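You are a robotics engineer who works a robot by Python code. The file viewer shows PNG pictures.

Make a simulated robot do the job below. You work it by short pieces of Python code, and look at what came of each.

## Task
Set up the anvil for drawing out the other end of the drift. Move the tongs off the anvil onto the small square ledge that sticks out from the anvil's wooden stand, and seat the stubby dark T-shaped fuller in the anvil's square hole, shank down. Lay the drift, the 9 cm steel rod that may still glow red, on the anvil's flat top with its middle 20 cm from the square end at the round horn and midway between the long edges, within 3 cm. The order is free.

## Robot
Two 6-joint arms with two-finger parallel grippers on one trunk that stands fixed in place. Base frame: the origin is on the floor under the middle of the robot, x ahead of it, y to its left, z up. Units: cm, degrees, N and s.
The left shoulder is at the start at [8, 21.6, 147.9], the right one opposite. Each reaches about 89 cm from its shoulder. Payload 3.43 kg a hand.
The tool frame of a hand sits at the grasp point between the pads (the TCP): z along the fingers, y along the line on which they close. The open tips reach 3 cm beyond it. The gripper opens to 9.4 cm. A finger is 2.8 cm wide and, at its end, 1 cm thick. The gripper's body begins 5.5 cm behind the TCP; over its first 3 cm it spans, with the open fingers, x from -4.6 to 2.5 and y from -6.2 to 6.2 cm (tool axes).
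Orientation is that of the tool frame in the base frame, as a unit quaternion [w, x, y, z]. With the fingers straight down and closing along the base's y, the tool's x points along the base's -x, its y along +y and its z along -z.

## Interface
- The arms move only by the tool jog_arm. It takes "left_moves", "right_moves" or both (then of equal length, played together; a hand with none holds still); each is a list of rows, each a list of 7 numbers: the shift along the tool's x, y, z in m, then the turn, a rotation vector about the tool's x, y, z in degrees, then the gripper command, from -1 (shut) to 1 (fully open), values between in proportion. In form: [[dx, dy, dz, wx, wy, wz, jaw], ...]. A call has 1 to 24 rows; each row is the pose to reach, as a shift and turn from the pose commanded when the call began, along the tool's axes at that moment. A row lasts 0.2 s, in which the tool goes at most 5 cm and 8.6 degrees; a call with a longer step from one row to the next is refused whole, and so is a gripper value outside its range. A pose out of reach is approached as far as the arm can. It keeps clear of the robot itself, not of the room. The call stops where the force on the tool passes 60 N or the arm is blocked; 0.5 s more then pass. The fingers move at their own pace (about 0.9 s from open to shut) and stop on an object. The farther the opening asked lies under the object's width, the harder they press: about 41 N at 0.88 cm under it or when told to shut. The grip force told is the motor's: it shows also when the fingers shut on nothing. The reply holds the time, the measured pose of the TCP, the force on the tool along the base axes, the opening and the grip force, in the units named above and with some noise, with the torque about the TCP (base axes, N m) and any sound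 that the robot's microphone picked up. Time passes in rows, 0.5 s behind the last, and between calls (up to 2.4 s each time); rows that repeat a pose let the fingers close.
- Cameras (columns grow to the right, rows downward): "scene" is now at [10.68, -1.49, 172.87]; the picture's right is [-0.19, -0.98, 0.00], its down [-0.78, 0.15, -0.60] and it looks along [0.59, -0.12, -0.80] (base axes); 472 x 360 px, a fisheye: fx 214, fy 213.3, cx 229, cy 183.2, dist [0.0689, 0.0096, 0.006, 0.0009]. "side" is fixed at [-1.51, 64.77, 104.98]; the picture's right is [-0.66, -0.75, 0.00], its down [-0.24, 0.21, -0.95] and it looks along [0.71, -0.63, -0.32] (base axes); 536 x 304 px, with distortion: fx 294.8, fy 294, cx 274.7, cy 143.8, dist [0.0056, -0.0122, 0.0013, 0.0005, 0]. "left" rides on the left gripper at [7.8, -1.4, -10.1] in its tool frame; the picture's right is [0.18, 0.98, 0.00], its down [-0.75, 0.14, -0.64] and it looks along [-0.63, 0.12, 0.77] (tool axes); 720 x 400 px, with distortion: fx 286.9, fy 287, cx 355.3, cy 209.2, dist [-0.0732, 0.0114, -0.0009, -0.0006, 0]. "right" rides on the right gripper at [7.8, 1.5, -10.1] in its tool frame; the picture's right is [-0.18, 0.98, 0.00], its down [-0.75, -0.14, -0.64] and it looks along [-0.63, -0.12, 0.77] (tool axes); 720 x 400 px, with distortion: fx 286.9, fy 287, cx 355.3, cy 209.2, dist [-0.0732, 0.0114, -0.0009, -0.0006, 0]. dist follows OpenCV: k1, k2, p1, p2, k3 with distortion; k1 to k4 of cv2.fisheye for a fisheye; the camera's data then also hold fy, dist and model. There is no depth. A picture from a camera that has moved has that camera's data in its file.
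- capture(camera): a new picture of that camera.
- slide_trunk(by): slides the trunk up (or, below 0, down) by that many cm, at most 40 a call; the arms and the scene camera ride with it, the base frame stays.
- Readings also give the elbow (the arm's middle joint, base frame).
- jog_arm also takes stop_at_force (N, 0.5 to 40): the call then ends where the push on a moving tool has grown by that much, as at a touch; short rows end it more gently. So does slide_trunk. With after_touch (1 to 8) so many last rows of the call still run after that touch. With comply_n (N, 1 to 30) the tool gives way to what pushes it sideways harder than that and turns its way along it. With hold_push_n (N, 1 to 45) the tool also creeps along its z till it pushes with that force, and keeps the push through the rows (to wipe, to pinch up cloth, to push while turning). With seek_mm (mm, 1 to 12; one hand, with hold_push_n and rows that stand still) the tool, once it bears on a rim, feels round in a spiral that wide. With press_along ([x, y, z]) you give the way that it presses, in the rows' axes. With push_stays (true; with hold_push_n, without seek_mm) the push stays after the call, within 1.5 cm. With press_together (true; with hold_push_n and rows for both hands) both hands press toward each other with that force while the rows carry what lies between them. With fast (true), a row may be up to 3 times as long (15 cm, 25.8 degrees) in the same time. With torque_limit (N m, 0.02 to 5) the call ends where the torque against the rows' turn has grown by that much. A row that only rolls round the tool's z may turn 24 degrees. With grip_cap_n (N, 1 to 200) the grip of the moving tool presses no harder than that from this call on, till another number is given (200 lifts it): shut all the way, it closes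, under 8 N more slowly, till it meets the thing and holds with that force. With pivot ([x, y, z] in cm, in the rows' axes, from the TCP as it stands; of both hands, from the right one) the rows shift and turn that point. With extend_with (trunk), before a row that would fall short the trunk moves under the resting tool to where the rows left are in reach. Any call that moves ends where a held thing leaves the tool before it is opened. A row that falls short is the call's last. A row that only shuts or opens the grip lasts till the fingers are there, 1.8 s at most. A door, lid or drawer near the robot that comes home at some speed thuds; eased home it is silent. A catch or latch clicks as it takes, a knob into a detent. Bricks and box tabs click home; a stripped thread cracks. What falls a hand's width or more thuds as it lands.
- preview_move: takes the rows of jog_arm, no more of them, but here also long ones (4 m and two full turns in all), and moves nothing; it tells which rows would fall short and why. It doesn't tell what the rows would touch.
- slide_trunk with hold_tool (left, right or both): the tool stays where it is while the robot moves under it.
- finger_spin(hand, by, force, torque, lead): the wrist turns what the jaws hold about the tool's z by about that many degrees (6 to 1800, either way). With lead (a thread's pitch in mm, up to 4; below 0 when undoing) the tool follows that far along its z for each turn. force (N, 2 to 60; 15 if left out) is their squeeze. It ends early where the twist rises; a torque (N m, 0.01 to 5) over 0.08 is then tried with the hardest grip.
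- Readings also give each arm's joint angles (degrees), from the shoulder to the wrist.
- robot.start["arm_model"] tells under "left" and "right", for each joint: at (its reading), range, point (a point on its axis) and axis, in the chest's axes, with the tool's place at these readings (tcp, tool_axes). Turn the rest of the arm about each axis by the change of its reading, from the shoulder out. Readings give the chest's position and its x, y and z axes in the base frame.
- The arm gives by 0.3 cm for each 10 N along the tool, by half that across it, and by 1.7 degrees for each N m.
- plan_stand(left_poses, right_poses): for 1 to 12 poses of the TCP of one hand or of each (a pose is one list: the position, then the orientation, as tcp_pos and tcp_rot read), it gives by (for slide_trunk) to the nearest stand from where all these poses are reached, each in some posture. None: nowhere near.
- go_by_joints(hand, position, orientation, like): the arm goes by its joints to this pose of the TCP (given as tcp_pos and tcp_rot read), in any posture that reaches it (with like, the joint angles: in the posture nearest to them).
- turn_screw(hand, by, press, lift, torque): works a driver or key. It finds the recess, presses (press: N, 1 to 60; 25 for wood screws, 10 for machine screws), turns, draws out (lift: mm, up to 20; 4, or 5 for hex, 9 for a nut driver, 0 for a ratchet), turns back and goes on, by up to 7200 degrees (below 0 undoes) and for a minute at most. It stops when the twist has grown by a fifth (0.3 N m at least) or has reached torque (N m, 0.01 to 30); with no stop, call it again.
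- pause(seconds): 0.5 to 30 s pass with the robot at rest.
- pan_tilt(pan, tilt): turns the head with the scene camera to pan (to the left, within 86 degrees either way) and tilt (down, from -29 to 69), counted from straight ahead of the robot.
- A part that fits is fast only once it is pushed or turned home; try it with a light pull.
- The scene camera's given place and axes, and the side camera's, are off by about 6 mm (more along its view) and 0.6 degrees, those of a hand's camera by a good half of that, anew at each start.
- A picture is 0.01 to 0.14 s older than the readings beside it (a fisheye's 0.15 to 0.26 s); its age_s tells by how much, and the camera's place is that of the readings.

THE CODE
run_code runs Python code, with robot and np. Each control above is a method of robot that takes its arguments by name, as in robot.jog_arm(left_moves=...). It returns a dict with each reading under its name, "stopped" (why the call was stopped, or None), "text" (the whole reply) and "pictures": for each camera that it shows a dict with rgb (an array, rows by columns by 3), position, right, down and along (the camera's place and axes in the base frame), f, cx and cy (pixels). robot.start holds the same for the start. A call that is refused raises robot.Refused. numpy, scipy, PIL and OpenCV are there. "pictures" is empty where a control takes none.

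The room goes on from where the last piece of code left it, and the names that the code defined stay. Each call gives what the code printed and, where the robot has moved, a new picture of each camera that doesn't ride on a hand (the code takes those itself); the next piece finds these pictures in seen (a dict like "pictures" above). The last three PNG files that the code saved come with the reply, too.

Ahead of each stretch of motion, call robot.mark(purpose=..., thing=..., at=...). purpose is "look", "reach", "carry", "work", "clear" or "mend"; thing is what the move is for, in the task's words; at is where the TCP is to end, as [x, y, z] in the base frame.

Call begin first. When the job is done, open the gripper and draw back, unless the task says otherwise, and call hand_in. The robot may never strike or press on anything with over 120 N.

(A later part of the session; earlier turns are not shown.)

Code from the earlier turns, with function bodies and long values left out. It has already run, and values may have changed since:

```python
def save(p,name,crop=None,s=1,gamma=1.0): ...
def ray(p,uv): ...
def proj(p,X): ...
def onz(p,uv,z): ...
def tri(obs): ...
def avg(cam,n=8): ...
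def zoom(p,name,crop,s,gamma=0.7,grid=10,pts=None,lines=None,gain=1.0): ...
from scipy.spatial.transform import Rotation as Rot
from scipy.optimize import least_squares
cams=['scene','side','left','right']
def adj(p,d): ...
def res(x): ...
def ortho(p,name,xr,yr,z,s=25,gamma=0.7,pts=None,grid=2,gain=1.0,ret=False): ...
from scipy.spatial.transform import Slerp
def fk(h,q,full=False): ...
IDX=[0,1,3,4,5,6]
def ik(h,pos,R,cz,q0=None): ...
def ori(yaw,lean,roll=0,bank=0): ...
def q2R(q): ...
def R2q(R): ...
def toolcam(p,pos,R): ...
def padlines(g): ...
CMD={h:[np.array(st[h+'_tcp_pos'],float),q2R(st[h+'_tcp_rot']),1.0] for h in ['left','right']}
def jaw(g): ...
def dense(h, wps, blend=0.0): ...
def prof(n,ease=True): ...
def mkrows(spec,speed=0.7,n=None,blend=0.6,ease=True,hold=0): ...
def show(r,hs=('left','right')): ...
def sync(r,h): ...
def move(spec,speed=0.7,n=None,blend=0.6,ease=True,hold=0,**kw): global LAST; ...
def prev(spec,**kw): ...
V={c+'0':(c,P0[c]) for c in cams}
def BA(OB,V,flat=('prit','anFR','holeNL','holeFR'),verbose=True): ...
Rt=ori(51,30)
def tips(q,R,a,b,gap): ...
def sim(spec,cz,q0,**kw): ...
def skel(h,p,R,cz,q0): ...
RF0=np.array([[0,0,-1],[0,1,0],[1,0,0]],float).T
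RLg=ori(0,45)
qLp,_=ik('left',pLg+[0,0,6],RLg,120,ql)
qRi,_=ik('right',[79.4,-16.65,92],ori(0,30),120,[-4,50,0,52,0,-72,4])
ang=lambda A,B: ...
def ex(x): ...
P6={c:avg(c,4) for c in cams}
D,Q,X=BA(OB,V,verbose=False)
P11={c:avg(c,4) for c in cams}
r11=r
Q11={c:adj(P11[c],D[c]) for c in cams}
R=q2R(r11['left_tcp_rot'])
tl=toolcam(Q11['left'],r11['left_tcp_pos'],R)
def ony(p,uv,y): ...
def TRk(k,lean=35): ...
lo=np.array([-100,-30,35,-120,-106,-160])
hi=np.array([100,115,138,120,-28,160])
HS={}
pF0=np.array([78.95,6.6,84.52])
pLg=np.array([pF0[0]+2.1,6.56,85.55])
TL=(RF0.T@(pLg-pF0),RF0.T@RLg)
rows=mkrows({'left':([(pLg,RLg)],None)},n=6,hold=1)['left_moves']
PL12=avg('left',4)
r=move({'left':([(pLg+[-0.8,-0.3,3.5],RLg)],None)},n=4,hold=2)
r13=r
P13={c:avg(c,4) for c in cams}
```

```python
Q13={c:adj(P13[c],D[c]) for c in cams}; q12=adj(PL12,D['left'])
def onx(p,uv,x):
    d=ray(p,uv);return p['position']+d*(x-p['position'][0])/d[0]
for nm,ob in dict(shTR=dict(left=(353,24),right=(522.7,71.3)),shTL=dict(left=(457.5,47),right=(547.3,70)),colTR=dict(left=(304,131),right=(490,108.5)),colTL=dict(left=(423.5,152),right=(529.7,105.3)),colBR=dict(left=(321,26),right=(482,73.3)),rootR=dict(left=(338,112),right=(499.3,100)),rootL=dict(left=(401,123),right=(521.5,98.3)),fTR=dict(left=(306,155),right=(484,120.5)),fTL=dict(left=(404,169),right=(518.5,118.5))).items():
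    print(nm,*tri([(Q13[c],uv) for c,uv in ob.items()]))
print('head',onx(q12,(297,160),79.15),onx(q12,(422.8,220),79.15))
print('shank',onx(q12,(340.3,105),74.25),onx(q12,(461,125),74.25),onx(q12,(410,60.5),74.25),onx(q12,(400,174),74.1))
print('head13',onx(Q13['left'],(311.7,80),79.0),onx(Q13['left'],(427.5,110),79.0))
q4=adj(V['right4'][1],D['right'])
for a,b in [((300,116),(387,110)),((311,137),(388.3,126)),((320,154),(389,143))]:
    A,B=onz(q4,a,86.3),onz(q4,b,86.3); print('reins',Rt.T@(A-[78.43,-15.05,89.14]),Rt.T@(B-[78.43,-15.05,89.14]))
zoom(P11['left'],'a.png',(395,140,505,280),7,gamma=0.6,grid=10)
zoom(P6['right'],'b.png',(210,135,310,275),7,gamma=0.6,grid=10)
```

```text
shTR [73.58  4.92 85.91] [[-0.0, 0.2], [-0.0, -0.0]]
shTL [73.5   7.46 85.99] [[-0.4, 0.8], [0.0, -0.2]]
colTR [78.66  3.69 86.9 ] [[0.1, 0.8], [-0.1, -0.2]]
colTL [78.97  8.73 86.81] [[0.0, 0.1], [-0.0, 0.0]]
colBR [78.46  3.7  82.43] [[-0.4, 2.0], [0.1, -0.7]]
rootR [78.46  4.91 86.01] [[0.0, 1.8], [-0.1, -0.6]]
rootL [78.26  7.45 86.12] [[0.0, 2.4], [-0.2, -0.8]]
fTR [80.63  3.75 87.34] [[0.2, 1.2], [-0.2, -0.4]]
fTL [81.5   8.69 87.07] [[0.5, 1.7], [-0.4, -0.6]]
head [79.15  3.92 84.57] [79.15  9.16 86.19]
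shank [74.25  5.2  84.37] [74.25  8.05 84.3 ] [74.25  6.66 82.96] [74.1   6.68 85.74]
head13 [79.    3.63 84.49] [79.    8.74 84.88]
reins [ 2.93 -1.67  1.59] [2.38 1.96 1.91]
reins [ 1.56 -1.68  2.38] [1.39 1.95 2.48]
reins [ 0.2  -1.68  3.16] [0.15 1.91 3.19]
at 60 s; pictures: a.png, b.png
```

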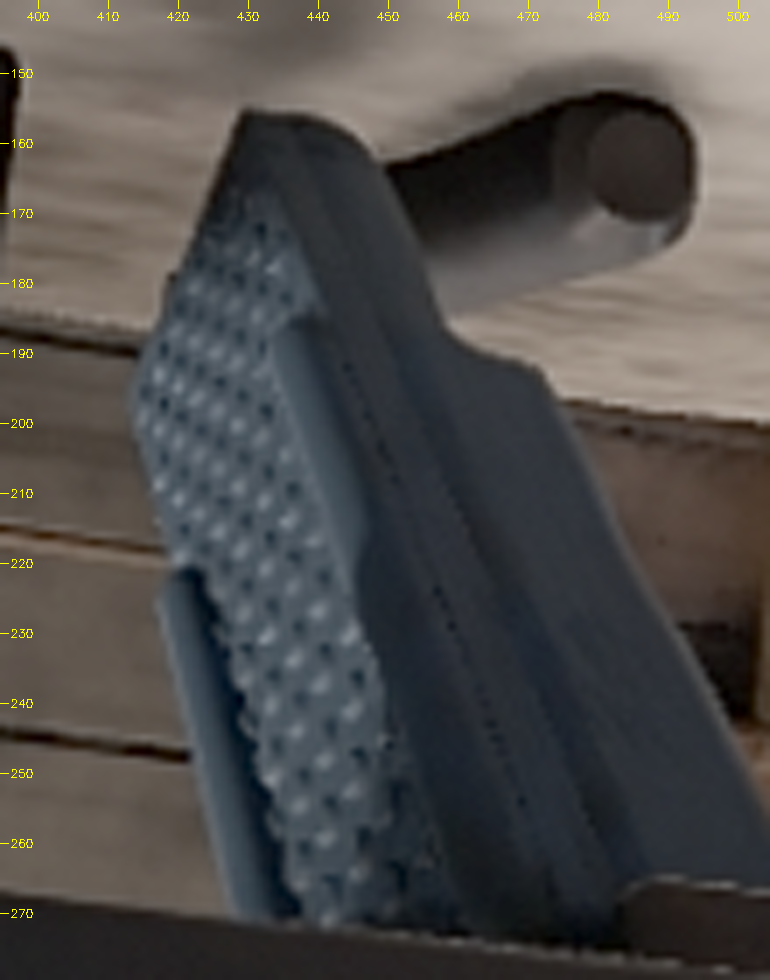

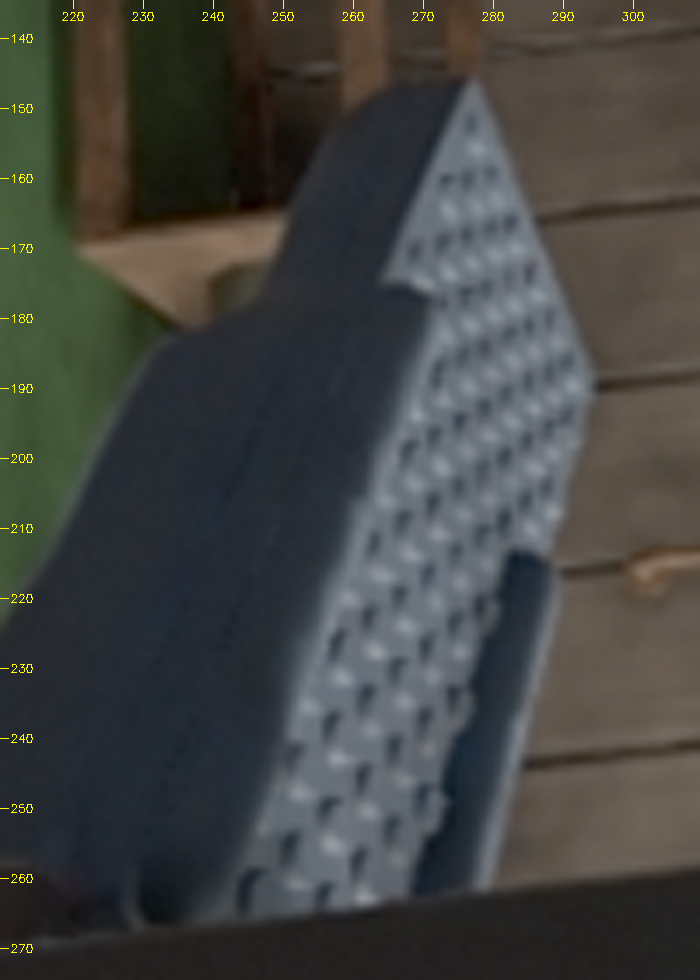

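```python
def show(r,hs=('left','right')):
    print('t',r['time_s'],'stopped',r['stopped'],'chest',r.get('chest position'))
    for h in hs:
        R=q2R(r[h+'_tcp_rot'])
        print(h,r[h+'_tcp_pos'],'err',np.array(r[h+'_tcp_pos'])-CMD[h][0],np.degrees(Rot.from_matrix(R@CMD[h][1].T).as_rotvec()),'F',r[h+'_force'],'mean',r.get(h+'_mean force'),'T',r[h+'_torque'],'gap',r[h+'_finger_gap'],'grip',r[h+'_grip_force'],'q',r[h+'_joint angles'])
    ex_=[l for l in r['text'].split('\n') if not l.startswith(('left','right','time_s','chest','head','trunk','stopped'))]
    if ex_: print(ex_)
pF0=np.array([78.65,6.22,84.55]); RLg=ori(0,25); pLg=np.array([pF0[0]+1.15,6.22,88.5]); TL=(RF0.T@(pLg-pF0),RF0.T@RLg)
robot.mark(purpose='mend',thing='fuller',at=pLg.tolist())
rows=[[0,0,0,0,0,0,jaw(6.5)]]+mkrows({'left':([(pLg,RLg)],jaw(6.5))},n=5,hold=1)['left_moves']
rows+=[rows[-1][:6]+[-1.0]]*3
r=robot.jog_arm(left_moves=rows); CMD['left']=[pLg.copy(),RLg,-1.0]; show(r,['left']); r14=r
P14={c:avg(c,4) for c in cams}
zoom(P14['left'],'a.png',(250,0,520,280),3,gamma=0.5,grid=20)
zoom(P14['right'],'b.png',(450,35,600,170),7,gamma=0.5,grid=10)
```

```text
t 63.1 stopped None chest [-0.06, -0.04, 120.24]
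left [79.92, 6.2, 88.47] err [ 0.12 -0.02 -0.03] [ 0.16  0.04 -0.2 ] F [-2.9, 0.0, 0.3] mean [-0.49, 0.02, 0.06] T [0.02, 0.01, 0.03] gap 5.18 grip 40.6 q [-13.7, 59.7, 0.0, 40.6, -5.9, -75.9, 13.7]
at 63 s; pictures: scene, side, a.png, b.png
```

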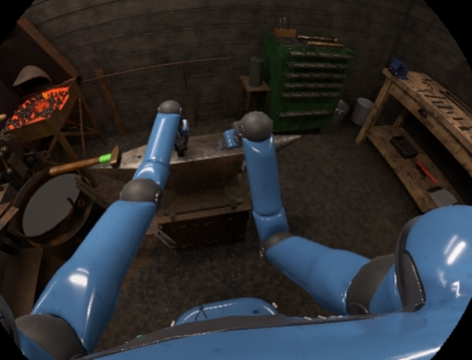

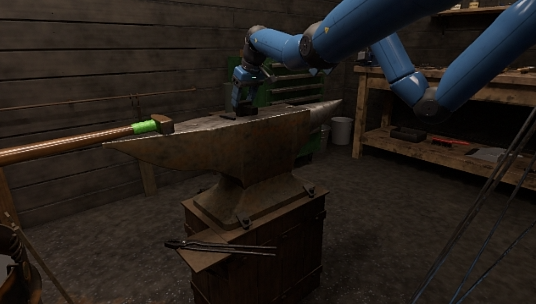

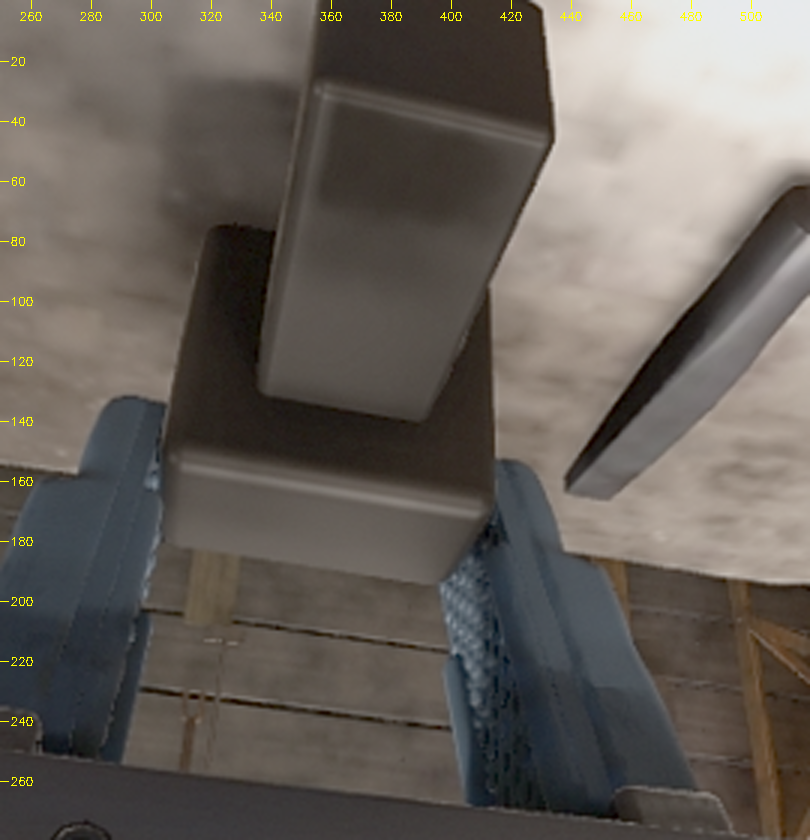

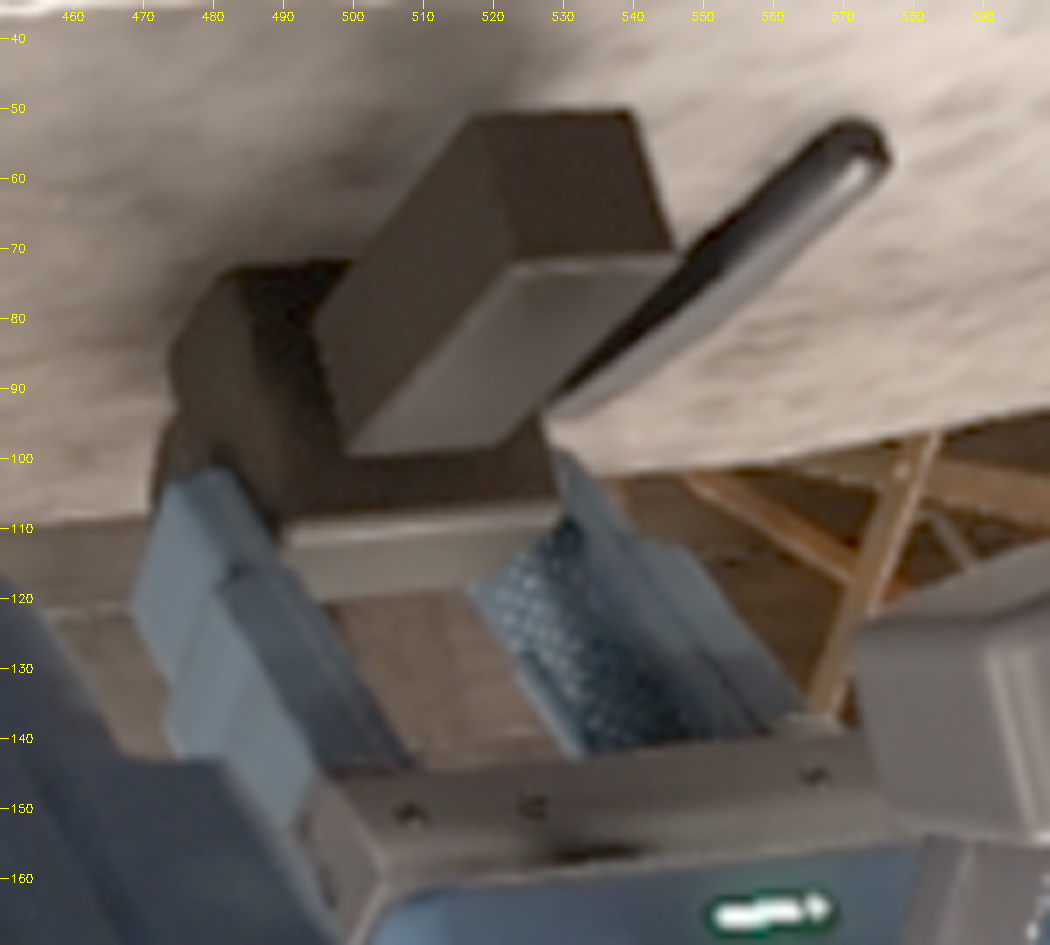

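```python
robot.mark(purpose='carry',thing='fuller',at=[70,1,102])
r=move({'left':([(pLg+[0,0,1.5],RLg)],None)},n=4,hold=2); r15=r
P15={c:avg(c,4) for c in cams}
zoom(P15['left'],'a.png',(250,0,520,280),3,gamma=0.5,grid=20)
zoom(P15['right'],'b.png',(450,35,600,170),7,gamma=0.5,grid=10)
```

```text
t 64.6 stopped None chest [0.22, 0.04, 120.18]
left [79.93, 6.26, 89.92] err [ 0.13  0.04 -0.08] [ 0.16  0.04 -0.2 ] F [0.8, -0.4, -9.7] mean [-0.41, 0.38, -9.26] T [0.02, -0.05, 0.0] gap 5.18 grip 41.1 q [-13.7, 59.6, 0.0, 43.3, -5.9, -78.6, 13.4]
at 65 s; pictures: scene, side, a.png, b.png
```

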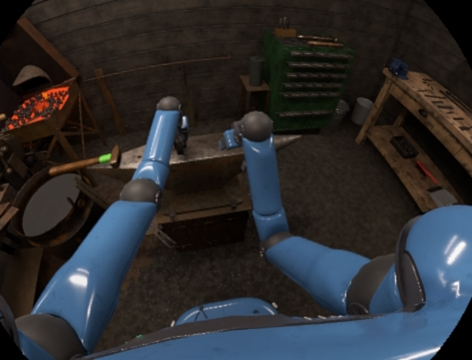

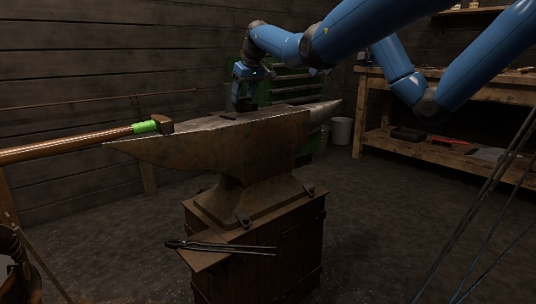

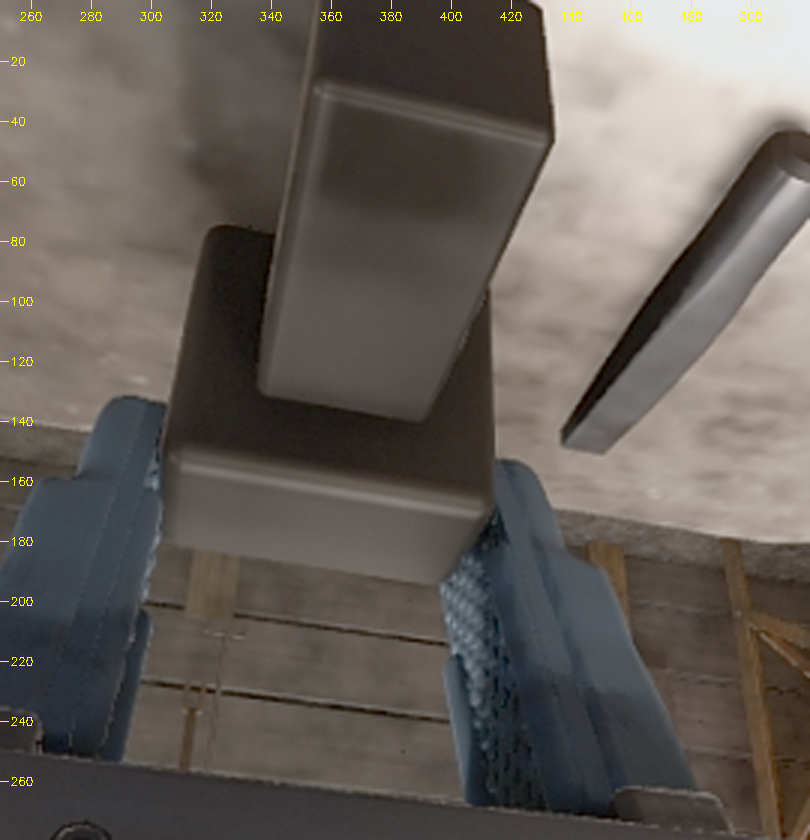

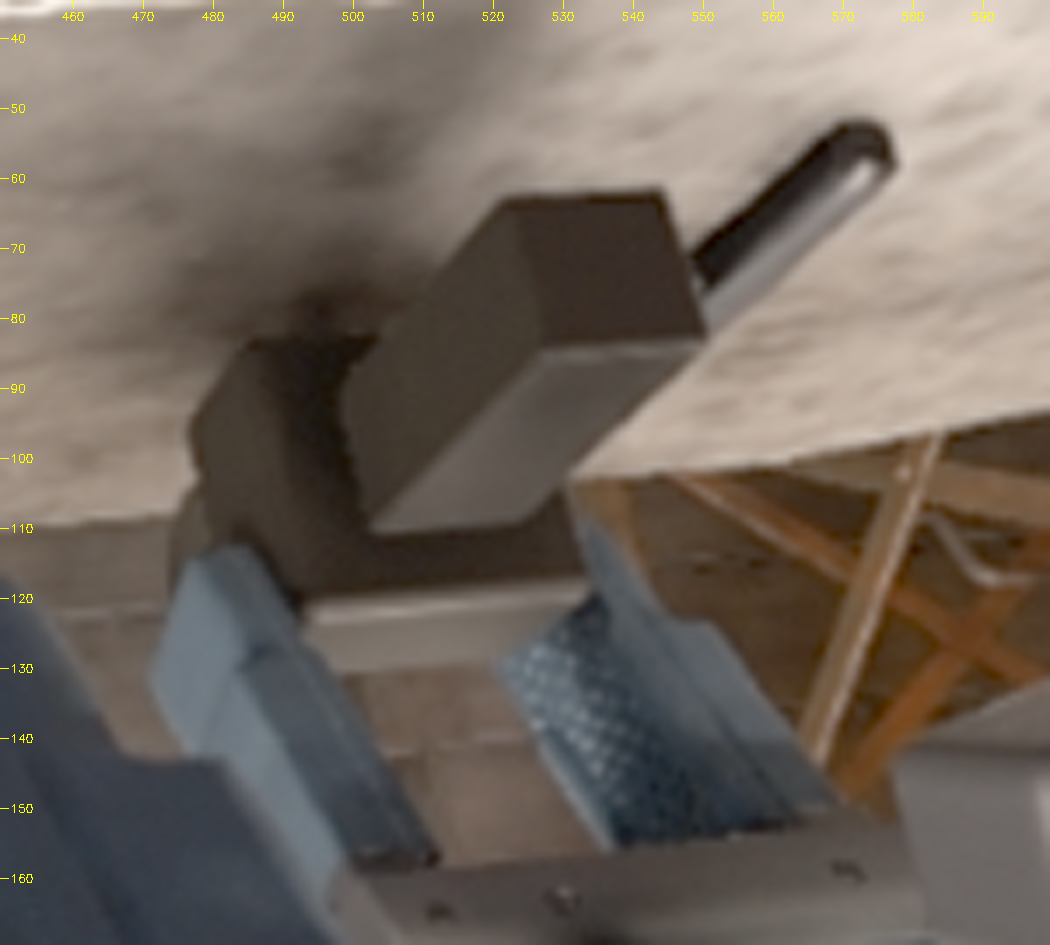

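```python
from scipy.spatial import cKDTree
def boxpts(x,y,z,d=0.12):
    g=[np.linspace(a,b,max(2,int(abs(b-a)/d)+1)) for a,b in (x,y,z)]
    G=np.stack(np.meshgrid(*g,indexing='ij'),-1); m=np.ones(G.shape[:3],bool); m[1:-1,1:-1,1:-1]=False
    return G[m]
def hand(gap):
    h=gap/2;L=[]
    for s in(-1,1):
        L+=[boxpts((-1.4,1.4),(s*h,s*(h+1.1)),(0.5,3)),boxpts((-1.4,1.4),(s*h,s*(h+1.8)),(-5.5,0.5)),boxpts((0.95,1.4),(s*(h-0.24),s*h),(-5.5,0.6)),boxpts((-1.4,-0.95),(s*(h-0.24),s*h),(-5.5,0.6))]
    F=np.concatenate(L)
    B=np.concatenate([boxpts((-4.6,2.5),(-6.2,6.2),(-12,-5.5),.5),boxpts((-5,3.5),(-3.5,3.5),(-24,-12),.5),boxpts((6,11),(-3.5,3.5),(-14,-9),.5)])
    return F,B
def TRk(k,lean=28,hoff=-0.8,hz=3.95):
    Z=Rot.from_euler('z',90*k,degrees=True).as_matrix(); return Z@np.array([hoff,0,hz]),Z@ori(0,lean)
pF0=np.array([78.68,6.22,84.58]); TL=(RF0.T@(pLg+[0.1,0,-0.03]-pF0),RF0.T@RLg)
FL,BL=[a@TL[1].T+TL[0] for a in hand(5.18)]; tF=cKDTree(np.r_[FL,BL])
for ln in [24,28,32]:
  for ho in [-0.5,-0.7,-0.9]:
    TR=TRk(1,ln,ho); print(ln,ho,[[round(tF.query(a@TR[1].T+TR[0])[0].min(),2) for a in hand(gp)] for gp in (6.4,5.18)])
lo=np.array([-100,-30,35,-120,-106,-160]);hi=np.array([100,115,138,120,-28,160])
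ln=28;TR=TRk(1,ln,-0.75)
qLp=np.array(r15['left_joint angles'])
for wz in [0,2,4]:
    def f(x):
        pl,Rl_=fk('left',ex(x[:6]));pr,Rr=fk('right',ex(x[6:]))
        RF=Rl_@TL[1].T;pF=pl-RF@TL[0]
        return np.r_[30*(pF+RF@TR[0]-pr),1500*Rot.from_matrix(RF@TR[1]@Rr.T).as_rotvec(),0.5*(x[:6]-qLp[IDX]),0.5*(x[6:]-qRi[IDX]),np.degrees(Rot.from_matrix(Rl_@RLg.T).as_rotvec()),1.2*np.degrees(Rot.from_matrix(Rr@ori(0,ln).T).as_rotvec()),30*max(0,-28-pF[2]),100*(RF@TR[1]@ori(0,ln).T)[2,0],wz*(pF[2]+28),3*wz*(pF[0]-77)]
    s=least_squares(f,np.r_[qLp[IDX],qRi[IDX]],bounds=(np.r_[lo,lo],np.r_[hi,hi]),max_nfev=80)
    pl,Rl_=fk('left',ex(s.x[:6]));RFh=Rl_@TL[1].T;pFh=pl-RFh@TL[0]+[0,0,120.2]; HS[wz]=(pFh,RFh,s.x)
    print(wz,round(s.cost),np.round(s.x),pFh,RFh[:,2],'up in F',RFh[2],round(ang(Rl_,RLg)),round(ang(RFh@TR[1],ori(0,ln))))
pFh,RFh,_=HS[4]
def rel(h,p,R,j): return [float(x) for x in np.r_[CMD[h][1].T@(p-CMD[h][0])/100,np.degrees(Rot.from_matrix(CMD[h][1].T@R).as_rotvec()),j]]
pLh,RLh=pFh+RFh@TL[0],RFh@TL[1]; pRh,RRh=pFh+RFh@TR[0],RFh@TR[1]
ds=[7,5,4,3,2,1,0]
print(robot.preview_move(left_moves=[rel('left',pLh,RLh,-1)]*len(ds),right_moves=[rel('right',pRh+d*RFh[:,2],RRh,jaw(6.4)) for d in ds])['text'])
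```

```text
24 -0.5 [[np.float64(0.44), np.float64(4.41)], [np.float64(0.55), np.float64(4.41)]]
24 -0.7 [[np.float64(0.6), np.float64(4.48)], [np.float64(0.51), np.float64(4.48)]]
24 -0.9 [[np.float64(0.42), np.float64(4.55)], [np.float64(0.33), np.float64(4.55)]]
28 -0.5 [[np.float64(0.24), np.float64(4.2)], [np.float64(0.36), np.float64(4.2)]]
28 -0.7 [[np.float64(0.42), np.float64(4.28)], [np.float64(0.48), np.float64(4.28)]]
28 -0.9 [[np.float64(0.44), np.float64(4.37)], [np.float64(0.31), np.float64(4.37)]]
32 -0.5 [[np.float64(0.08), np.float64(3.99)], [np.float64(0.17), np.float64(3.99)]]
32 -0.7 [[np.float64(0.27), np.float64(4.09)], [np.float64(0.34), np.float64(4.09)]]
32 -0.9 [[np.float64(0.42), np.float64(4.19)], [np.float64(0.28), np.float64(4.19)]]
0 5910 [ -12.   43.   83.   49.  -66.  -32.    3.   74.   35.   45. -106.  -10.] [ 73.78  -8.47 103.01] [ 0.44 -0.48  0.76] up in F [-0.64 -0.12  0.76] 71 51
2 6207 [ -14.   42.   74.   53.  -60.  -41.    5.   71.   35.   44. -103.  -14.] [ 74.59 -11.06  98.56] [ 0.41 -0.48  0.77] up in F [-0.62 -0.11  0.77] 74 49
4 6439 [ -9.  43.  65.  62. -62. -54.   2.  68.  35.  43. -95. -12.] [76.01 -7.89 95.03] [ 0.36 -0.52  0.78] up in F [-0.62 -0.08  0.78] 77 47
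right hand would fall short: row 1 (row 1: the arm is stretched; short by 0.7 cm and 2.0 degrees; another posture of the arm reaches the last pose; with extend_with the robot looks for a place from which the rows are in reach)
at 65 s; pictures: scene, side
```

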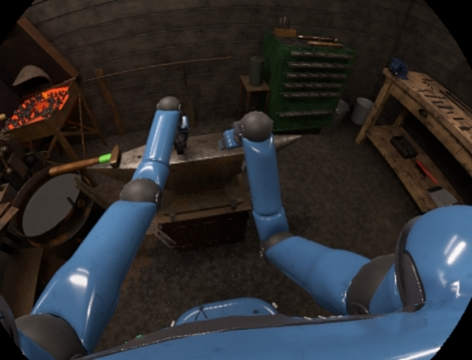

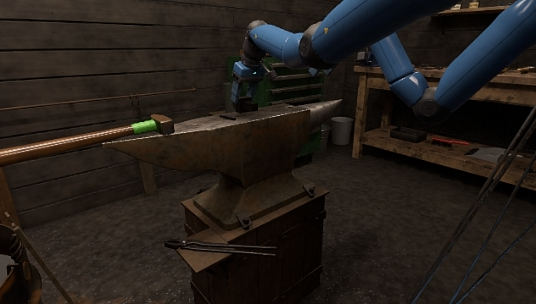

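```python
ln=25;TR=TRk(1,ln,-0.7); wz=4; lo[2]=38
s=least_squares(f,HS[4][2].clip(np.r_[lo,lo]+.1,np.r_[hi,hi]-.1),bounds=(np.r_[lo,lo],np.r_[hi,hi]),max_nfev=80)
pl,Rl_=fk('left',ex(s.x[:6]));RFh=Rl_@TL[1].T;pFh=pl-RFh@TL[0]+[0,0,120.2]
print(np.round(s.x),pFh,RFh)
pLh,RLh=pFh+RFh@TL[0],RFh@TL[1]; pRh,RRh=pFh+RFh@TR[0],RFh@TR[1]; ax=RFh[:,2]
FU=np.concatenate([boxpts((-2.6,2.6),(-2.6,2.6),(0,2.5),.3),boxpts((-1.35,1.35),(-1.35,1.35),(-4.95,0),.3),boxpts((-1.5,1.5),(-2.5,2.5),(2.5,4.4),.3)])
specH={'left':([(CMD['left'][0]+[-1.5,-1,3.5],Slerp([0,1],Rot.from_matrix([RLg,RLh]))(0.12).as_matrix()),(pLh-3.2*ax,RLh)],None),'right':([(pRh+0.8*ax,RRh)],jaw(6.5))}
L=list(sim(specH,120.2,{h:r15[h+'_joint angles'] for h in specH},speed=0.6)); n=len(L)//2
HL=np.concatenate(hand(5.18))[::5];HR=np.concatenate(hand(6.5))[::5];FUL=(FU-TL[0])@TL[1]
for i in range(n):
    _,p,R,q,e=L[i];_,p2,R2,q2,e2=L[n+i]
    A=np.r_[HL,FUL]@R.T+p;B=HR@R2.T+p2
    SA=skel('left',p,R,120.2,q)[0][:50];SB=skel('right',p2,R2,120.2,q2)[0][:50]
    print(np.round(q[IDX]),round(e,1),np.round(q2[IDX]),round(e2,1),'minz',round(A[:,2].min(),1),'hh',round(cKDTree(A).query(B)[0].min(),1),'arms',round(cKDTree(A).query(SB)[0].min(),1),round(cKDTree(B).query(SA)[0].min(),1))
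prev(specH,speed=0.6)
```

```text
[ -9.  44.  64.  65. -63. -58.   2.  66.  38.  42. -96. -10.] [75.84 -7.55 95.17] [[ 0.31  0.9   0.31]
 [-0.72  0.44 -0.53]
 [-0.61 -0.06  0.79]]
[-14.  58.  48.  -5. -80.  12.] 0.0 [  -9.   29.  117.    1. -107.    1.] 0.0 minz 84.2 hh 11.0 arms 25.5 15.9
[-13.  55.  55.  -2. -82.   9.] 0.0 [  -8.   31.  115.    4. -107.    1.] 0.0 minz 85.6 hh 11.1 arms 24.7 16.1
[-13.  52.  62.   1. -83.   6.] 0.0 [  -6.   33.  111.    7. -107.    1.] 0.0 minz 86.6 hh 10.0 arms 24.5 16.5
[-13.  50.  66.   5. -81.   3.] 0.0 [  -5.   34.  108.   11. -108.    2.] 0.0 minz 86.9 hh 8.9 arms 25.1 16.8
[-12.  48.  69.   8. -79.  -1.] 0.0 [  -4.   36.  104.   14. -108.    2.] 0.0 minz 87.1 hh 7.8 arms 25.9 17.3
[-12.  46.  72.  12. -77.  -4.] 0.0 [  -4.   38.  101.   17. -107.    2.] 0.0 minz 87.2 hh 6.9 arms 25.4 17.9
[-11.  44.  74.  16. -75.  -8.] 0.0 [  -3.   40.   97.   20. -107.    2.] 0.0 minz 87.1 hh 6.3 arms 24.7 18.6
[-11.  43.  75.  21. -73. -12.] 0.0 [  -2.   43.   92.   23. -107.    2.] 0.0 minz 87.1 hh 5.6 arms 24.3 19.4
[-10.  42.  76.  26. -71. -17.] 0.0 [  -1.   45.   88.   26. -106.    2.] 0.0 minz 87.1 hh 5.2 arms 24.2 20.3
[ -9.  41.  76.  31. -69. -22.] 0.0 [  -1.   47.   83.   28. -105.    1.] 0.0 minz 87.1 hh 4.2 arms 24.0 20.8
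[ -9.  40.  76.  36. -67. -27.] 0.0 [   0.   49.   77.   31. -105.    0.] 0.0 minz 87.1 hh 3.0 arms 23.7 21.1
[ -8.  40.  75.  42. -65. -33.] 0.0 [   1.   52.   72.   34. -104.   -1.] 0.0 minz 87.2 hh 2.2 arms 23.6 21.5
[ -8.  39.  73.  47. -64. -39.] 0.0 [   1.   55.   65.   36. -103.   -2.] 0.0 minz 87.3 hh 1.6 arms 23.7 21.7
[ -8.  39.  72.  53. -64. -46.] 0.0 [   1.   58.   58.   38. -101.   -4.] 0.0 minz 87.4 hh 1.3 arms 23.8 21.8
[ -7.  40.  69.  59. -63. -52.] 0.0 [  2.  62.  49.  40. -99.  -6.] 0.0 minz 87.6 hh 1.4 arms 23.7 21.8
[ -7.  40.  67.  64. -64. -58.] 0.0 [  2.  66.  40.  42. -97.  -9.] 0.0 minz 87.4 hh 1.8 arms 23.2 21.8
[ -7.  41.  66.  66. -64. -61.] 0.0 [  2.  69.  35.  42. -96. -11.] 0.0 minz 87.2 hh 1.8 arms 22.9 21.8
every row is in reach
at 65 s; pictures: scene, side
```

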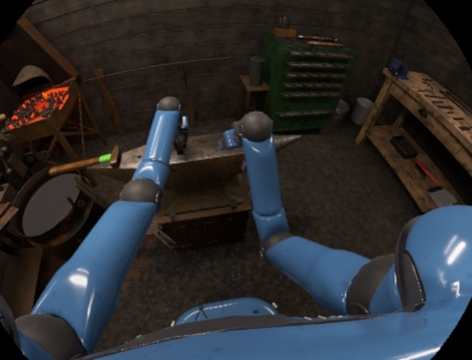

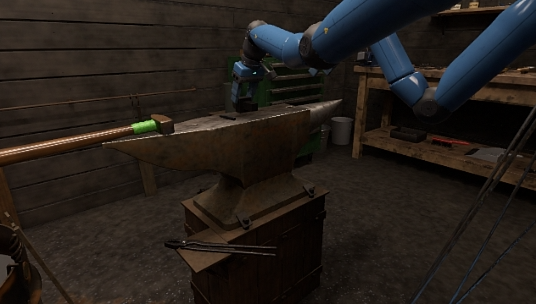

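```python
specH={'left':([(CMD['left'][0]+[-1.5,-0.3,3.5],Slerp([0,1],Rot.from_matrix([RLg,RLh]))(0.12).as_matrix()),(pLh-4.4*ax,RLh)],None),'right':([(pRh+0.8*ax,RRh)],jaw(6.5))}
robot.mark(purpose='carry',thing='fuller',at=pLh.tolist())
r=move(specH,speed=0.55); r16=r
P16={c:avg(c,4) for c in cams}; Q16={c:adj(P16[c],D[c]) for c in cams}
def boxl(x,y,z):
    C=np.array([[a,b,c] for a in x for b in y for c in z])
    return [(C[i],C[j]) for i in range(8) for j in range(i+1,8) if (i^j) in(1,2,4)]
FW=boxl((-2.58,2.58),(-2.58,2.58),(0,2.5))+boxl((-1.35,1.35),(-1.35,1.35),(-4.95,0))
def fl(p,R): return [(p+R@a,p+R@b) for a,b in FW]
RFn=q2R(r['left_tcp_rot'])@TL[1].T; pFn=np.array(r['left_tcp_pos'])-RFn@TL[0]
zoom(P16['left'],'a.png',(150,0,570,280),3,gamma=0.55,grid=20)
zoom(Q16['right'],'b.png',(200,0,560,260),4,gamma=0.55,grid=10,lines=fl(pFn,RFn))
zoom(Q16['side'],'c.png',(215,20,365,135),7,gamma=0.5,grid=10)
```

```text
t 69.7 stopped None chest [0.21, 0.02, 120.18]
left [73.61, -3.06, 95.04] err [-0.01 -0.01 -0.01] [ 0.26 -0.02  0.14] F [-0.3, 0.0, -9.8] mean None T [0.28, 0.09, 0.02] gap 5.18 grip 40.8 q [-6.6, 39.1, 0.0, 67.3, 66.2, -64.4, -61.0]
right [76.56, -10.36, 99.19] err [-0.14  0.02  0.24] [-0.13 -0.29 -0.31] F [0.2, -0.2, -0.5] mean None T [-0.01, -0.03, -0.02] gap 6.49 grip 0.0 q [2.1, 67.4, 0.0, 37.7, 42.3, -96.8, -10.0]
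at 70 s; pictures: scene, side, a.png, b.png, c.png
```

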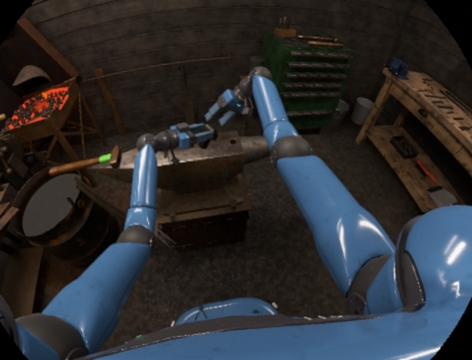

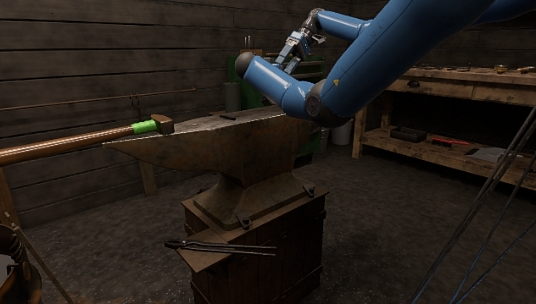

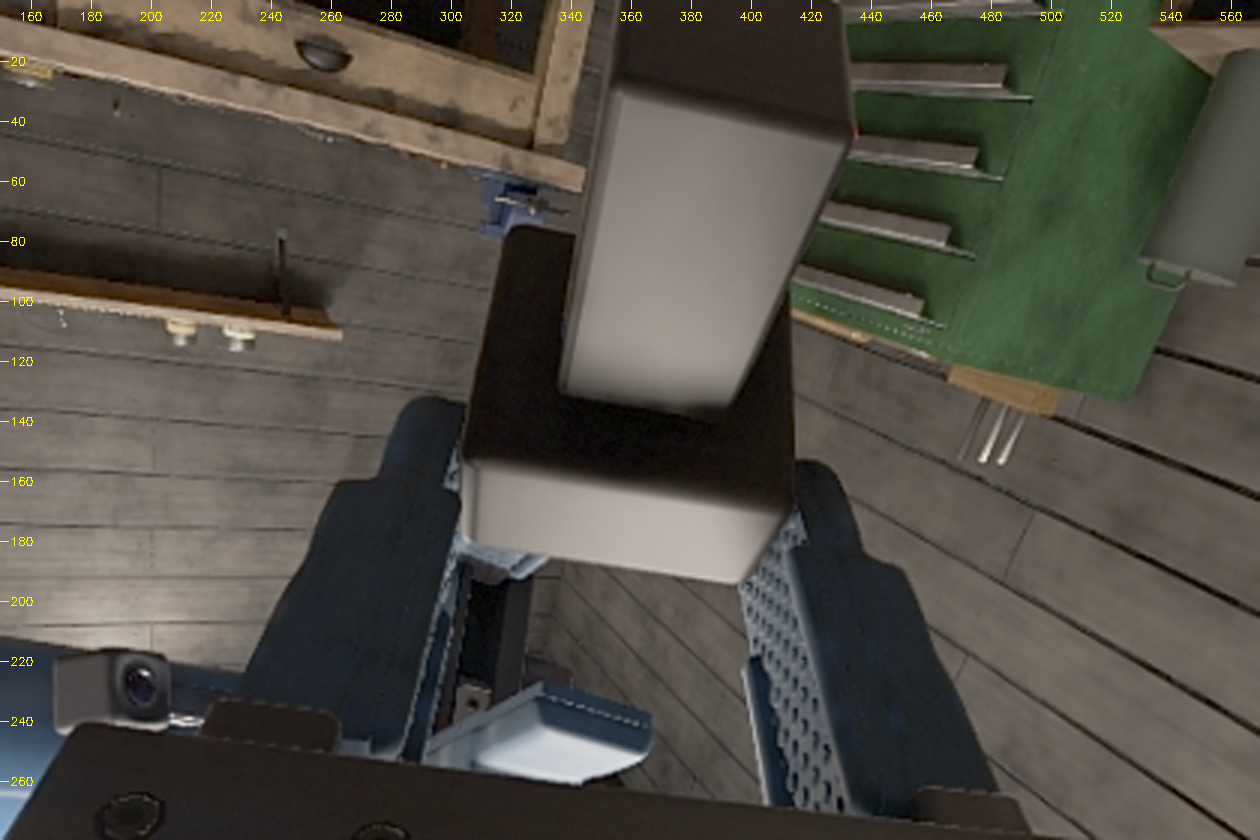

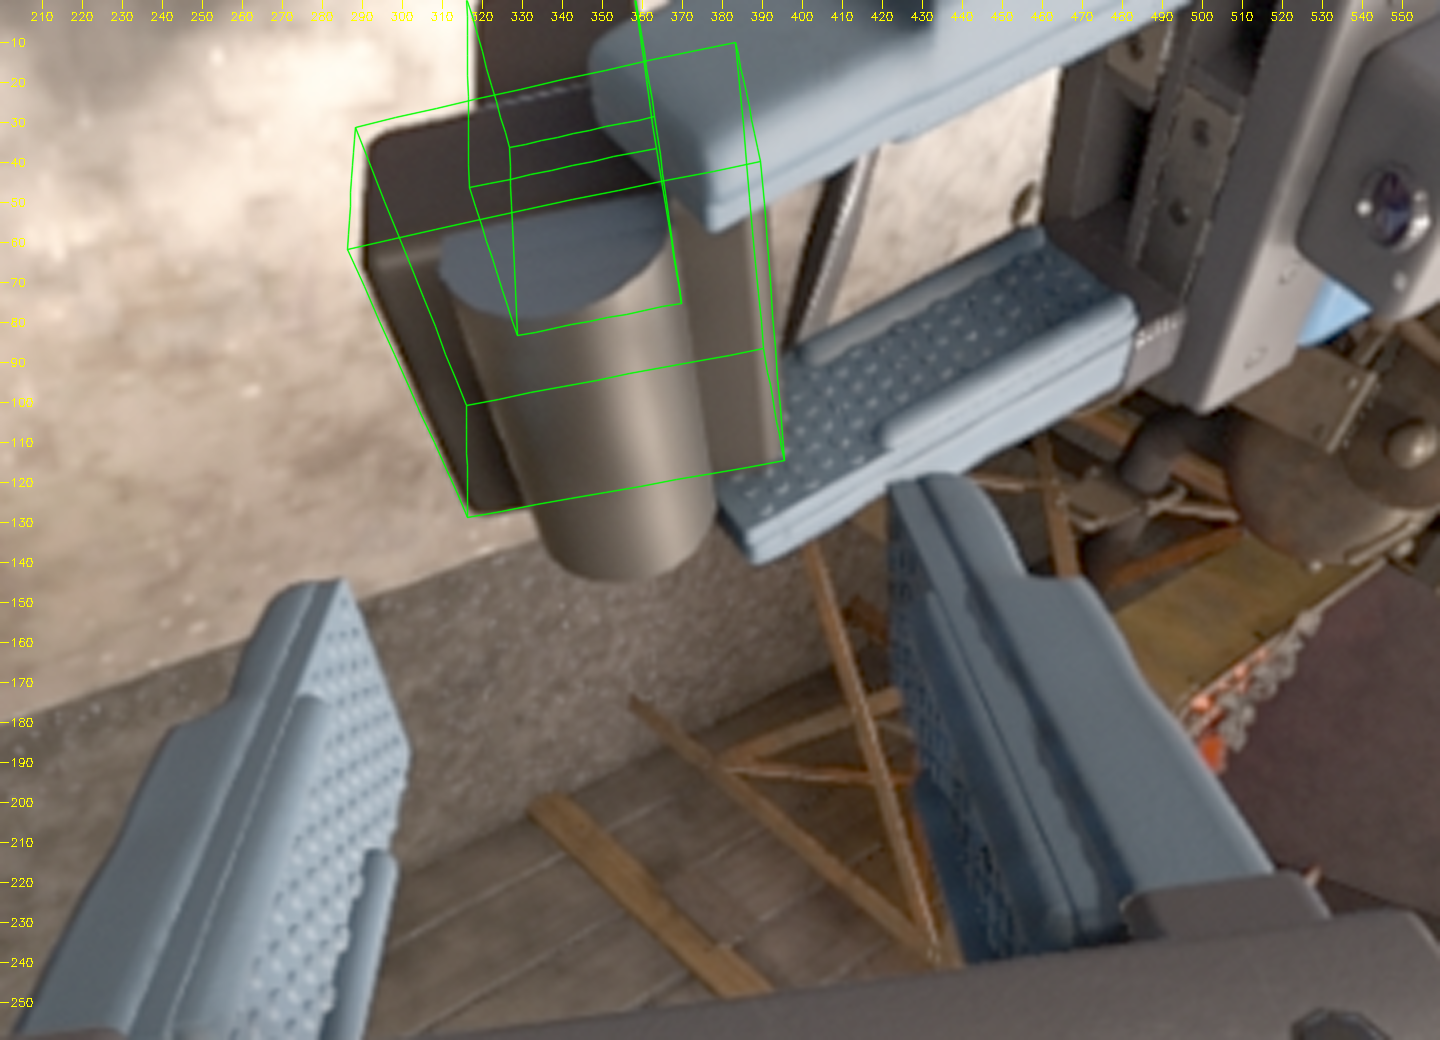

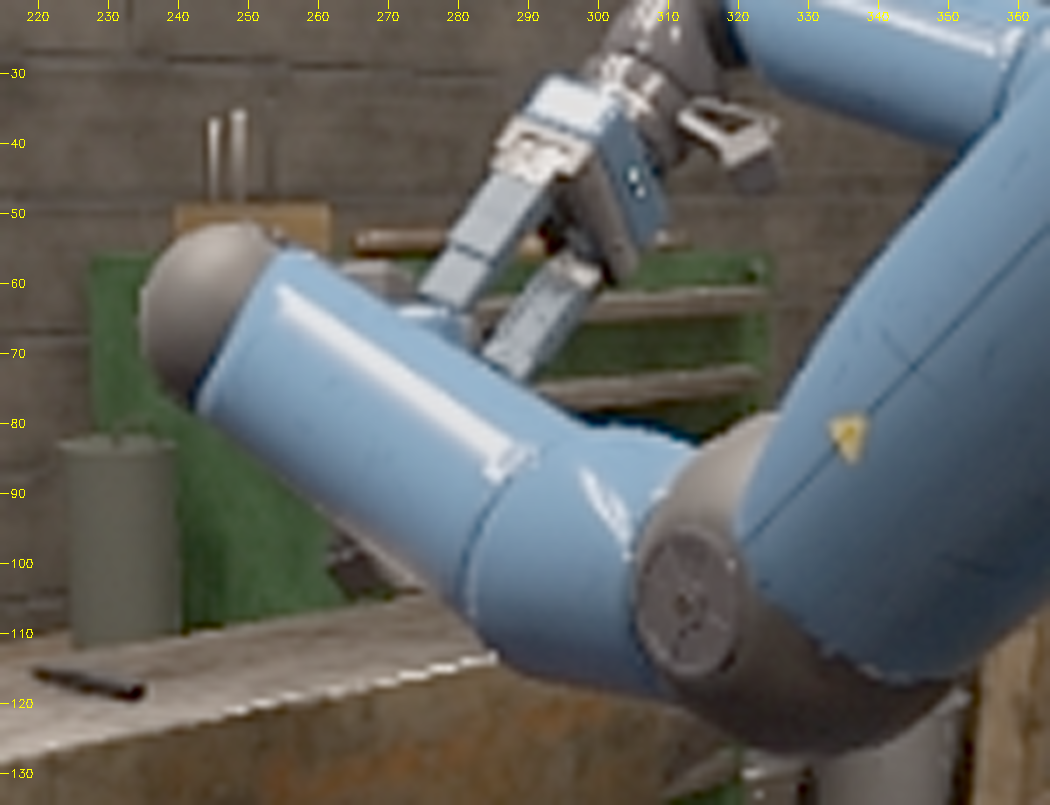

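```python
Rr=q2R(r16['right_tcp_rot']);pr=np.array(r16['right_tcp_pos'])
toF=lambda X:RFn.T@(X-pFn)
for nm,a,b,t in [('low',(330.5,227),(421.3,120.5),(1.33,3.38,3.05)),('front',(366.7,238.3),(422,168),(-1.33,3.38,3.05))]:
    Xw,e=tri([(Q16['left'],a),(Q16['right'],b)]); print(nm,toF(Xw),e,'model',toF(pr+Rr@np.array(t)),proj(Q16['left'],pr+Rr@np.array(t)),proj(Q16['right'],pr+Rr@np.array(t)))
Xw,e=tri([(Q16['left'],(396.5,194.5)),(Q16['right'],(396,119))]);print('head corner',toF(Xw),e)
fL=toolcam(Q16['left'],pFn,RFn); fR=toolcam(Q16['right'],pFn,RFn)
print(fL['position'],fR['position'])
print('left view of head edges',onx(fL,(304.5,170),-2.4),onx(fL,(405,183),-2.45),onx(fL,(350,188.3),-2.55))
print('right view',ony(fR,(290.5,50),-2.4),ony(fR,(310,29.5),-2.5),onz(fR,(393.5,85),2.35),onz(fR,(303,97),2.4))
print('tips',tips(fR,RFn.T@Rr,(285,143.7),(421.3,120.5),6.49+0.27))
print('rot err',np.degrees(Rot.from_matrix(RFn.T@Rr@TR[1].T).as_rotvec()),'tcp in F',toF(pr),TR[0])
zoom(Q16['left'],'a.png',(270,0,470,280),4,gamma=0.55,grid=10,lines=fl(pFn,RFn))
```

```text
low [-3.39 -0.71  6.04] [[0.0, 1.6], [-2.0, -0.4]] model [-3.61 -0.71  5.95] [330.28 231.4 ] [423.61 117.83]
front [-3.35  1.76  7.15] [[-0.0, 0.7], [-0.9, -0.2]] model [-3.6   1.7   7.09] [365.67 242.24] [425.7  165.52]
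head corner [-2.4   2.47  2.82] [[0.6, 3.3], [-2.7, -1.1]]
[ -9.74  -1.44 -10.26] [ -1.55 -11.54  15.26]
left view of head edges [-2.4  -2.47  1.48] [-2.45  2.37  1.17] [-2.55 -0.15  2.3 ]
right view [ 2.47 -2.4   1.37] [ 1.39 -2.5   0.16] [-2.61  0.32  2.35] [ 2.57 -0.11  2.4 ]
tips (array([ 3.27, -0.69,  6.03]), array([-3.49, -0.62,  6.01]))
rot err [ 0.35 -0.45 -0.34] tcp in F [-0.25 -0.83  9.3 ] [-0.   -0.7   3.95]
at 70 s; pictures: a.png
```

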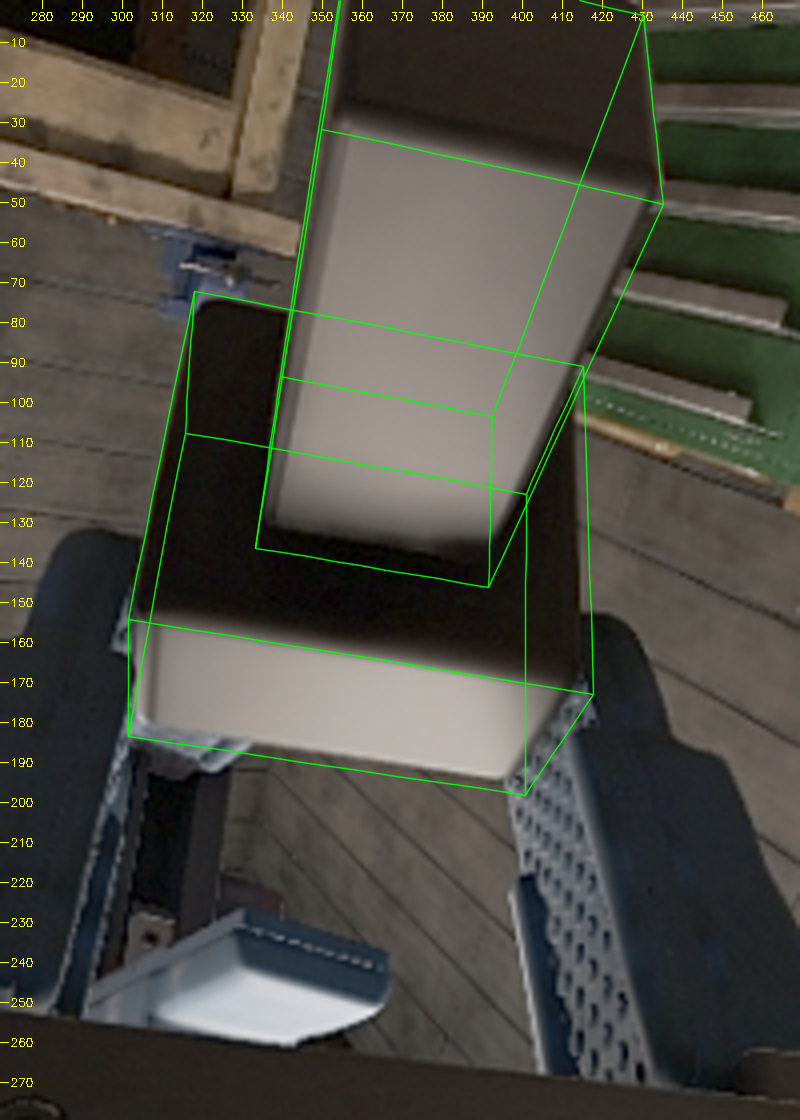

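```python
axn=RFn[:,2]
specI={'left':([(CMD['left'][0]+4.4*axn-0.1*RFn[:,0],CMD['left'][1])],None),'right':([(CMD['right'][0]-0.75*axn,CMD['right'][1])],None)}
r=move(specI,n=6,stop_at_force=6); r17=r
P17={c:avg(c,4) for c in ['left','right']}; Q17={c:adj(P17[c],D[c]) for c in P17}
RFn=q2R(r['left_tcp_rot'])@TL[1].T; pFn=np.array(r['left_tcp_pos'])-RFn@TL[0]+0.2*RFn[:,2]
zoom(P17['left'],'a.png',(250,60,470,280),4,gamma=0.55,grid=10)
zoom(Q17['right'],'b.png',(220,20,520,260),4,gamma=0.55,grid=10)
print(toF(np.array(r['right_tcp_pos'])))
```

```text
t 72.0 stopped None chest [0.22, 0.01, 120.18]
left [75.08, -5.14, 98.46] err [ 0.11  0.18 -0.11] [ 0.26 -0.02  0.14] F [0.1, 0.2, -8.7] mean None T [0.23, 0.08, 0.0] gap 5.18 grip 40.6 q [-8.6, 43.5, 0.0, 65.3, 64.1, -63.7, -57.7]
right [76.6, -9.98, 98.58] err [ 0.13 -0.    0.22] [-0.13 -0.29 -0.31] F [-0.6, -0.4, 0.9] mean None T [0.02, 0.0, -0.02] gap 6.49 grip 0.1 q [1.8, 66.5, 0.0, 38.6, 42.2, -96.5, -9.7]
[ 0.01 -0.79  4.18]
at 72 s; pictures: scene, side, a.png, b.png
```

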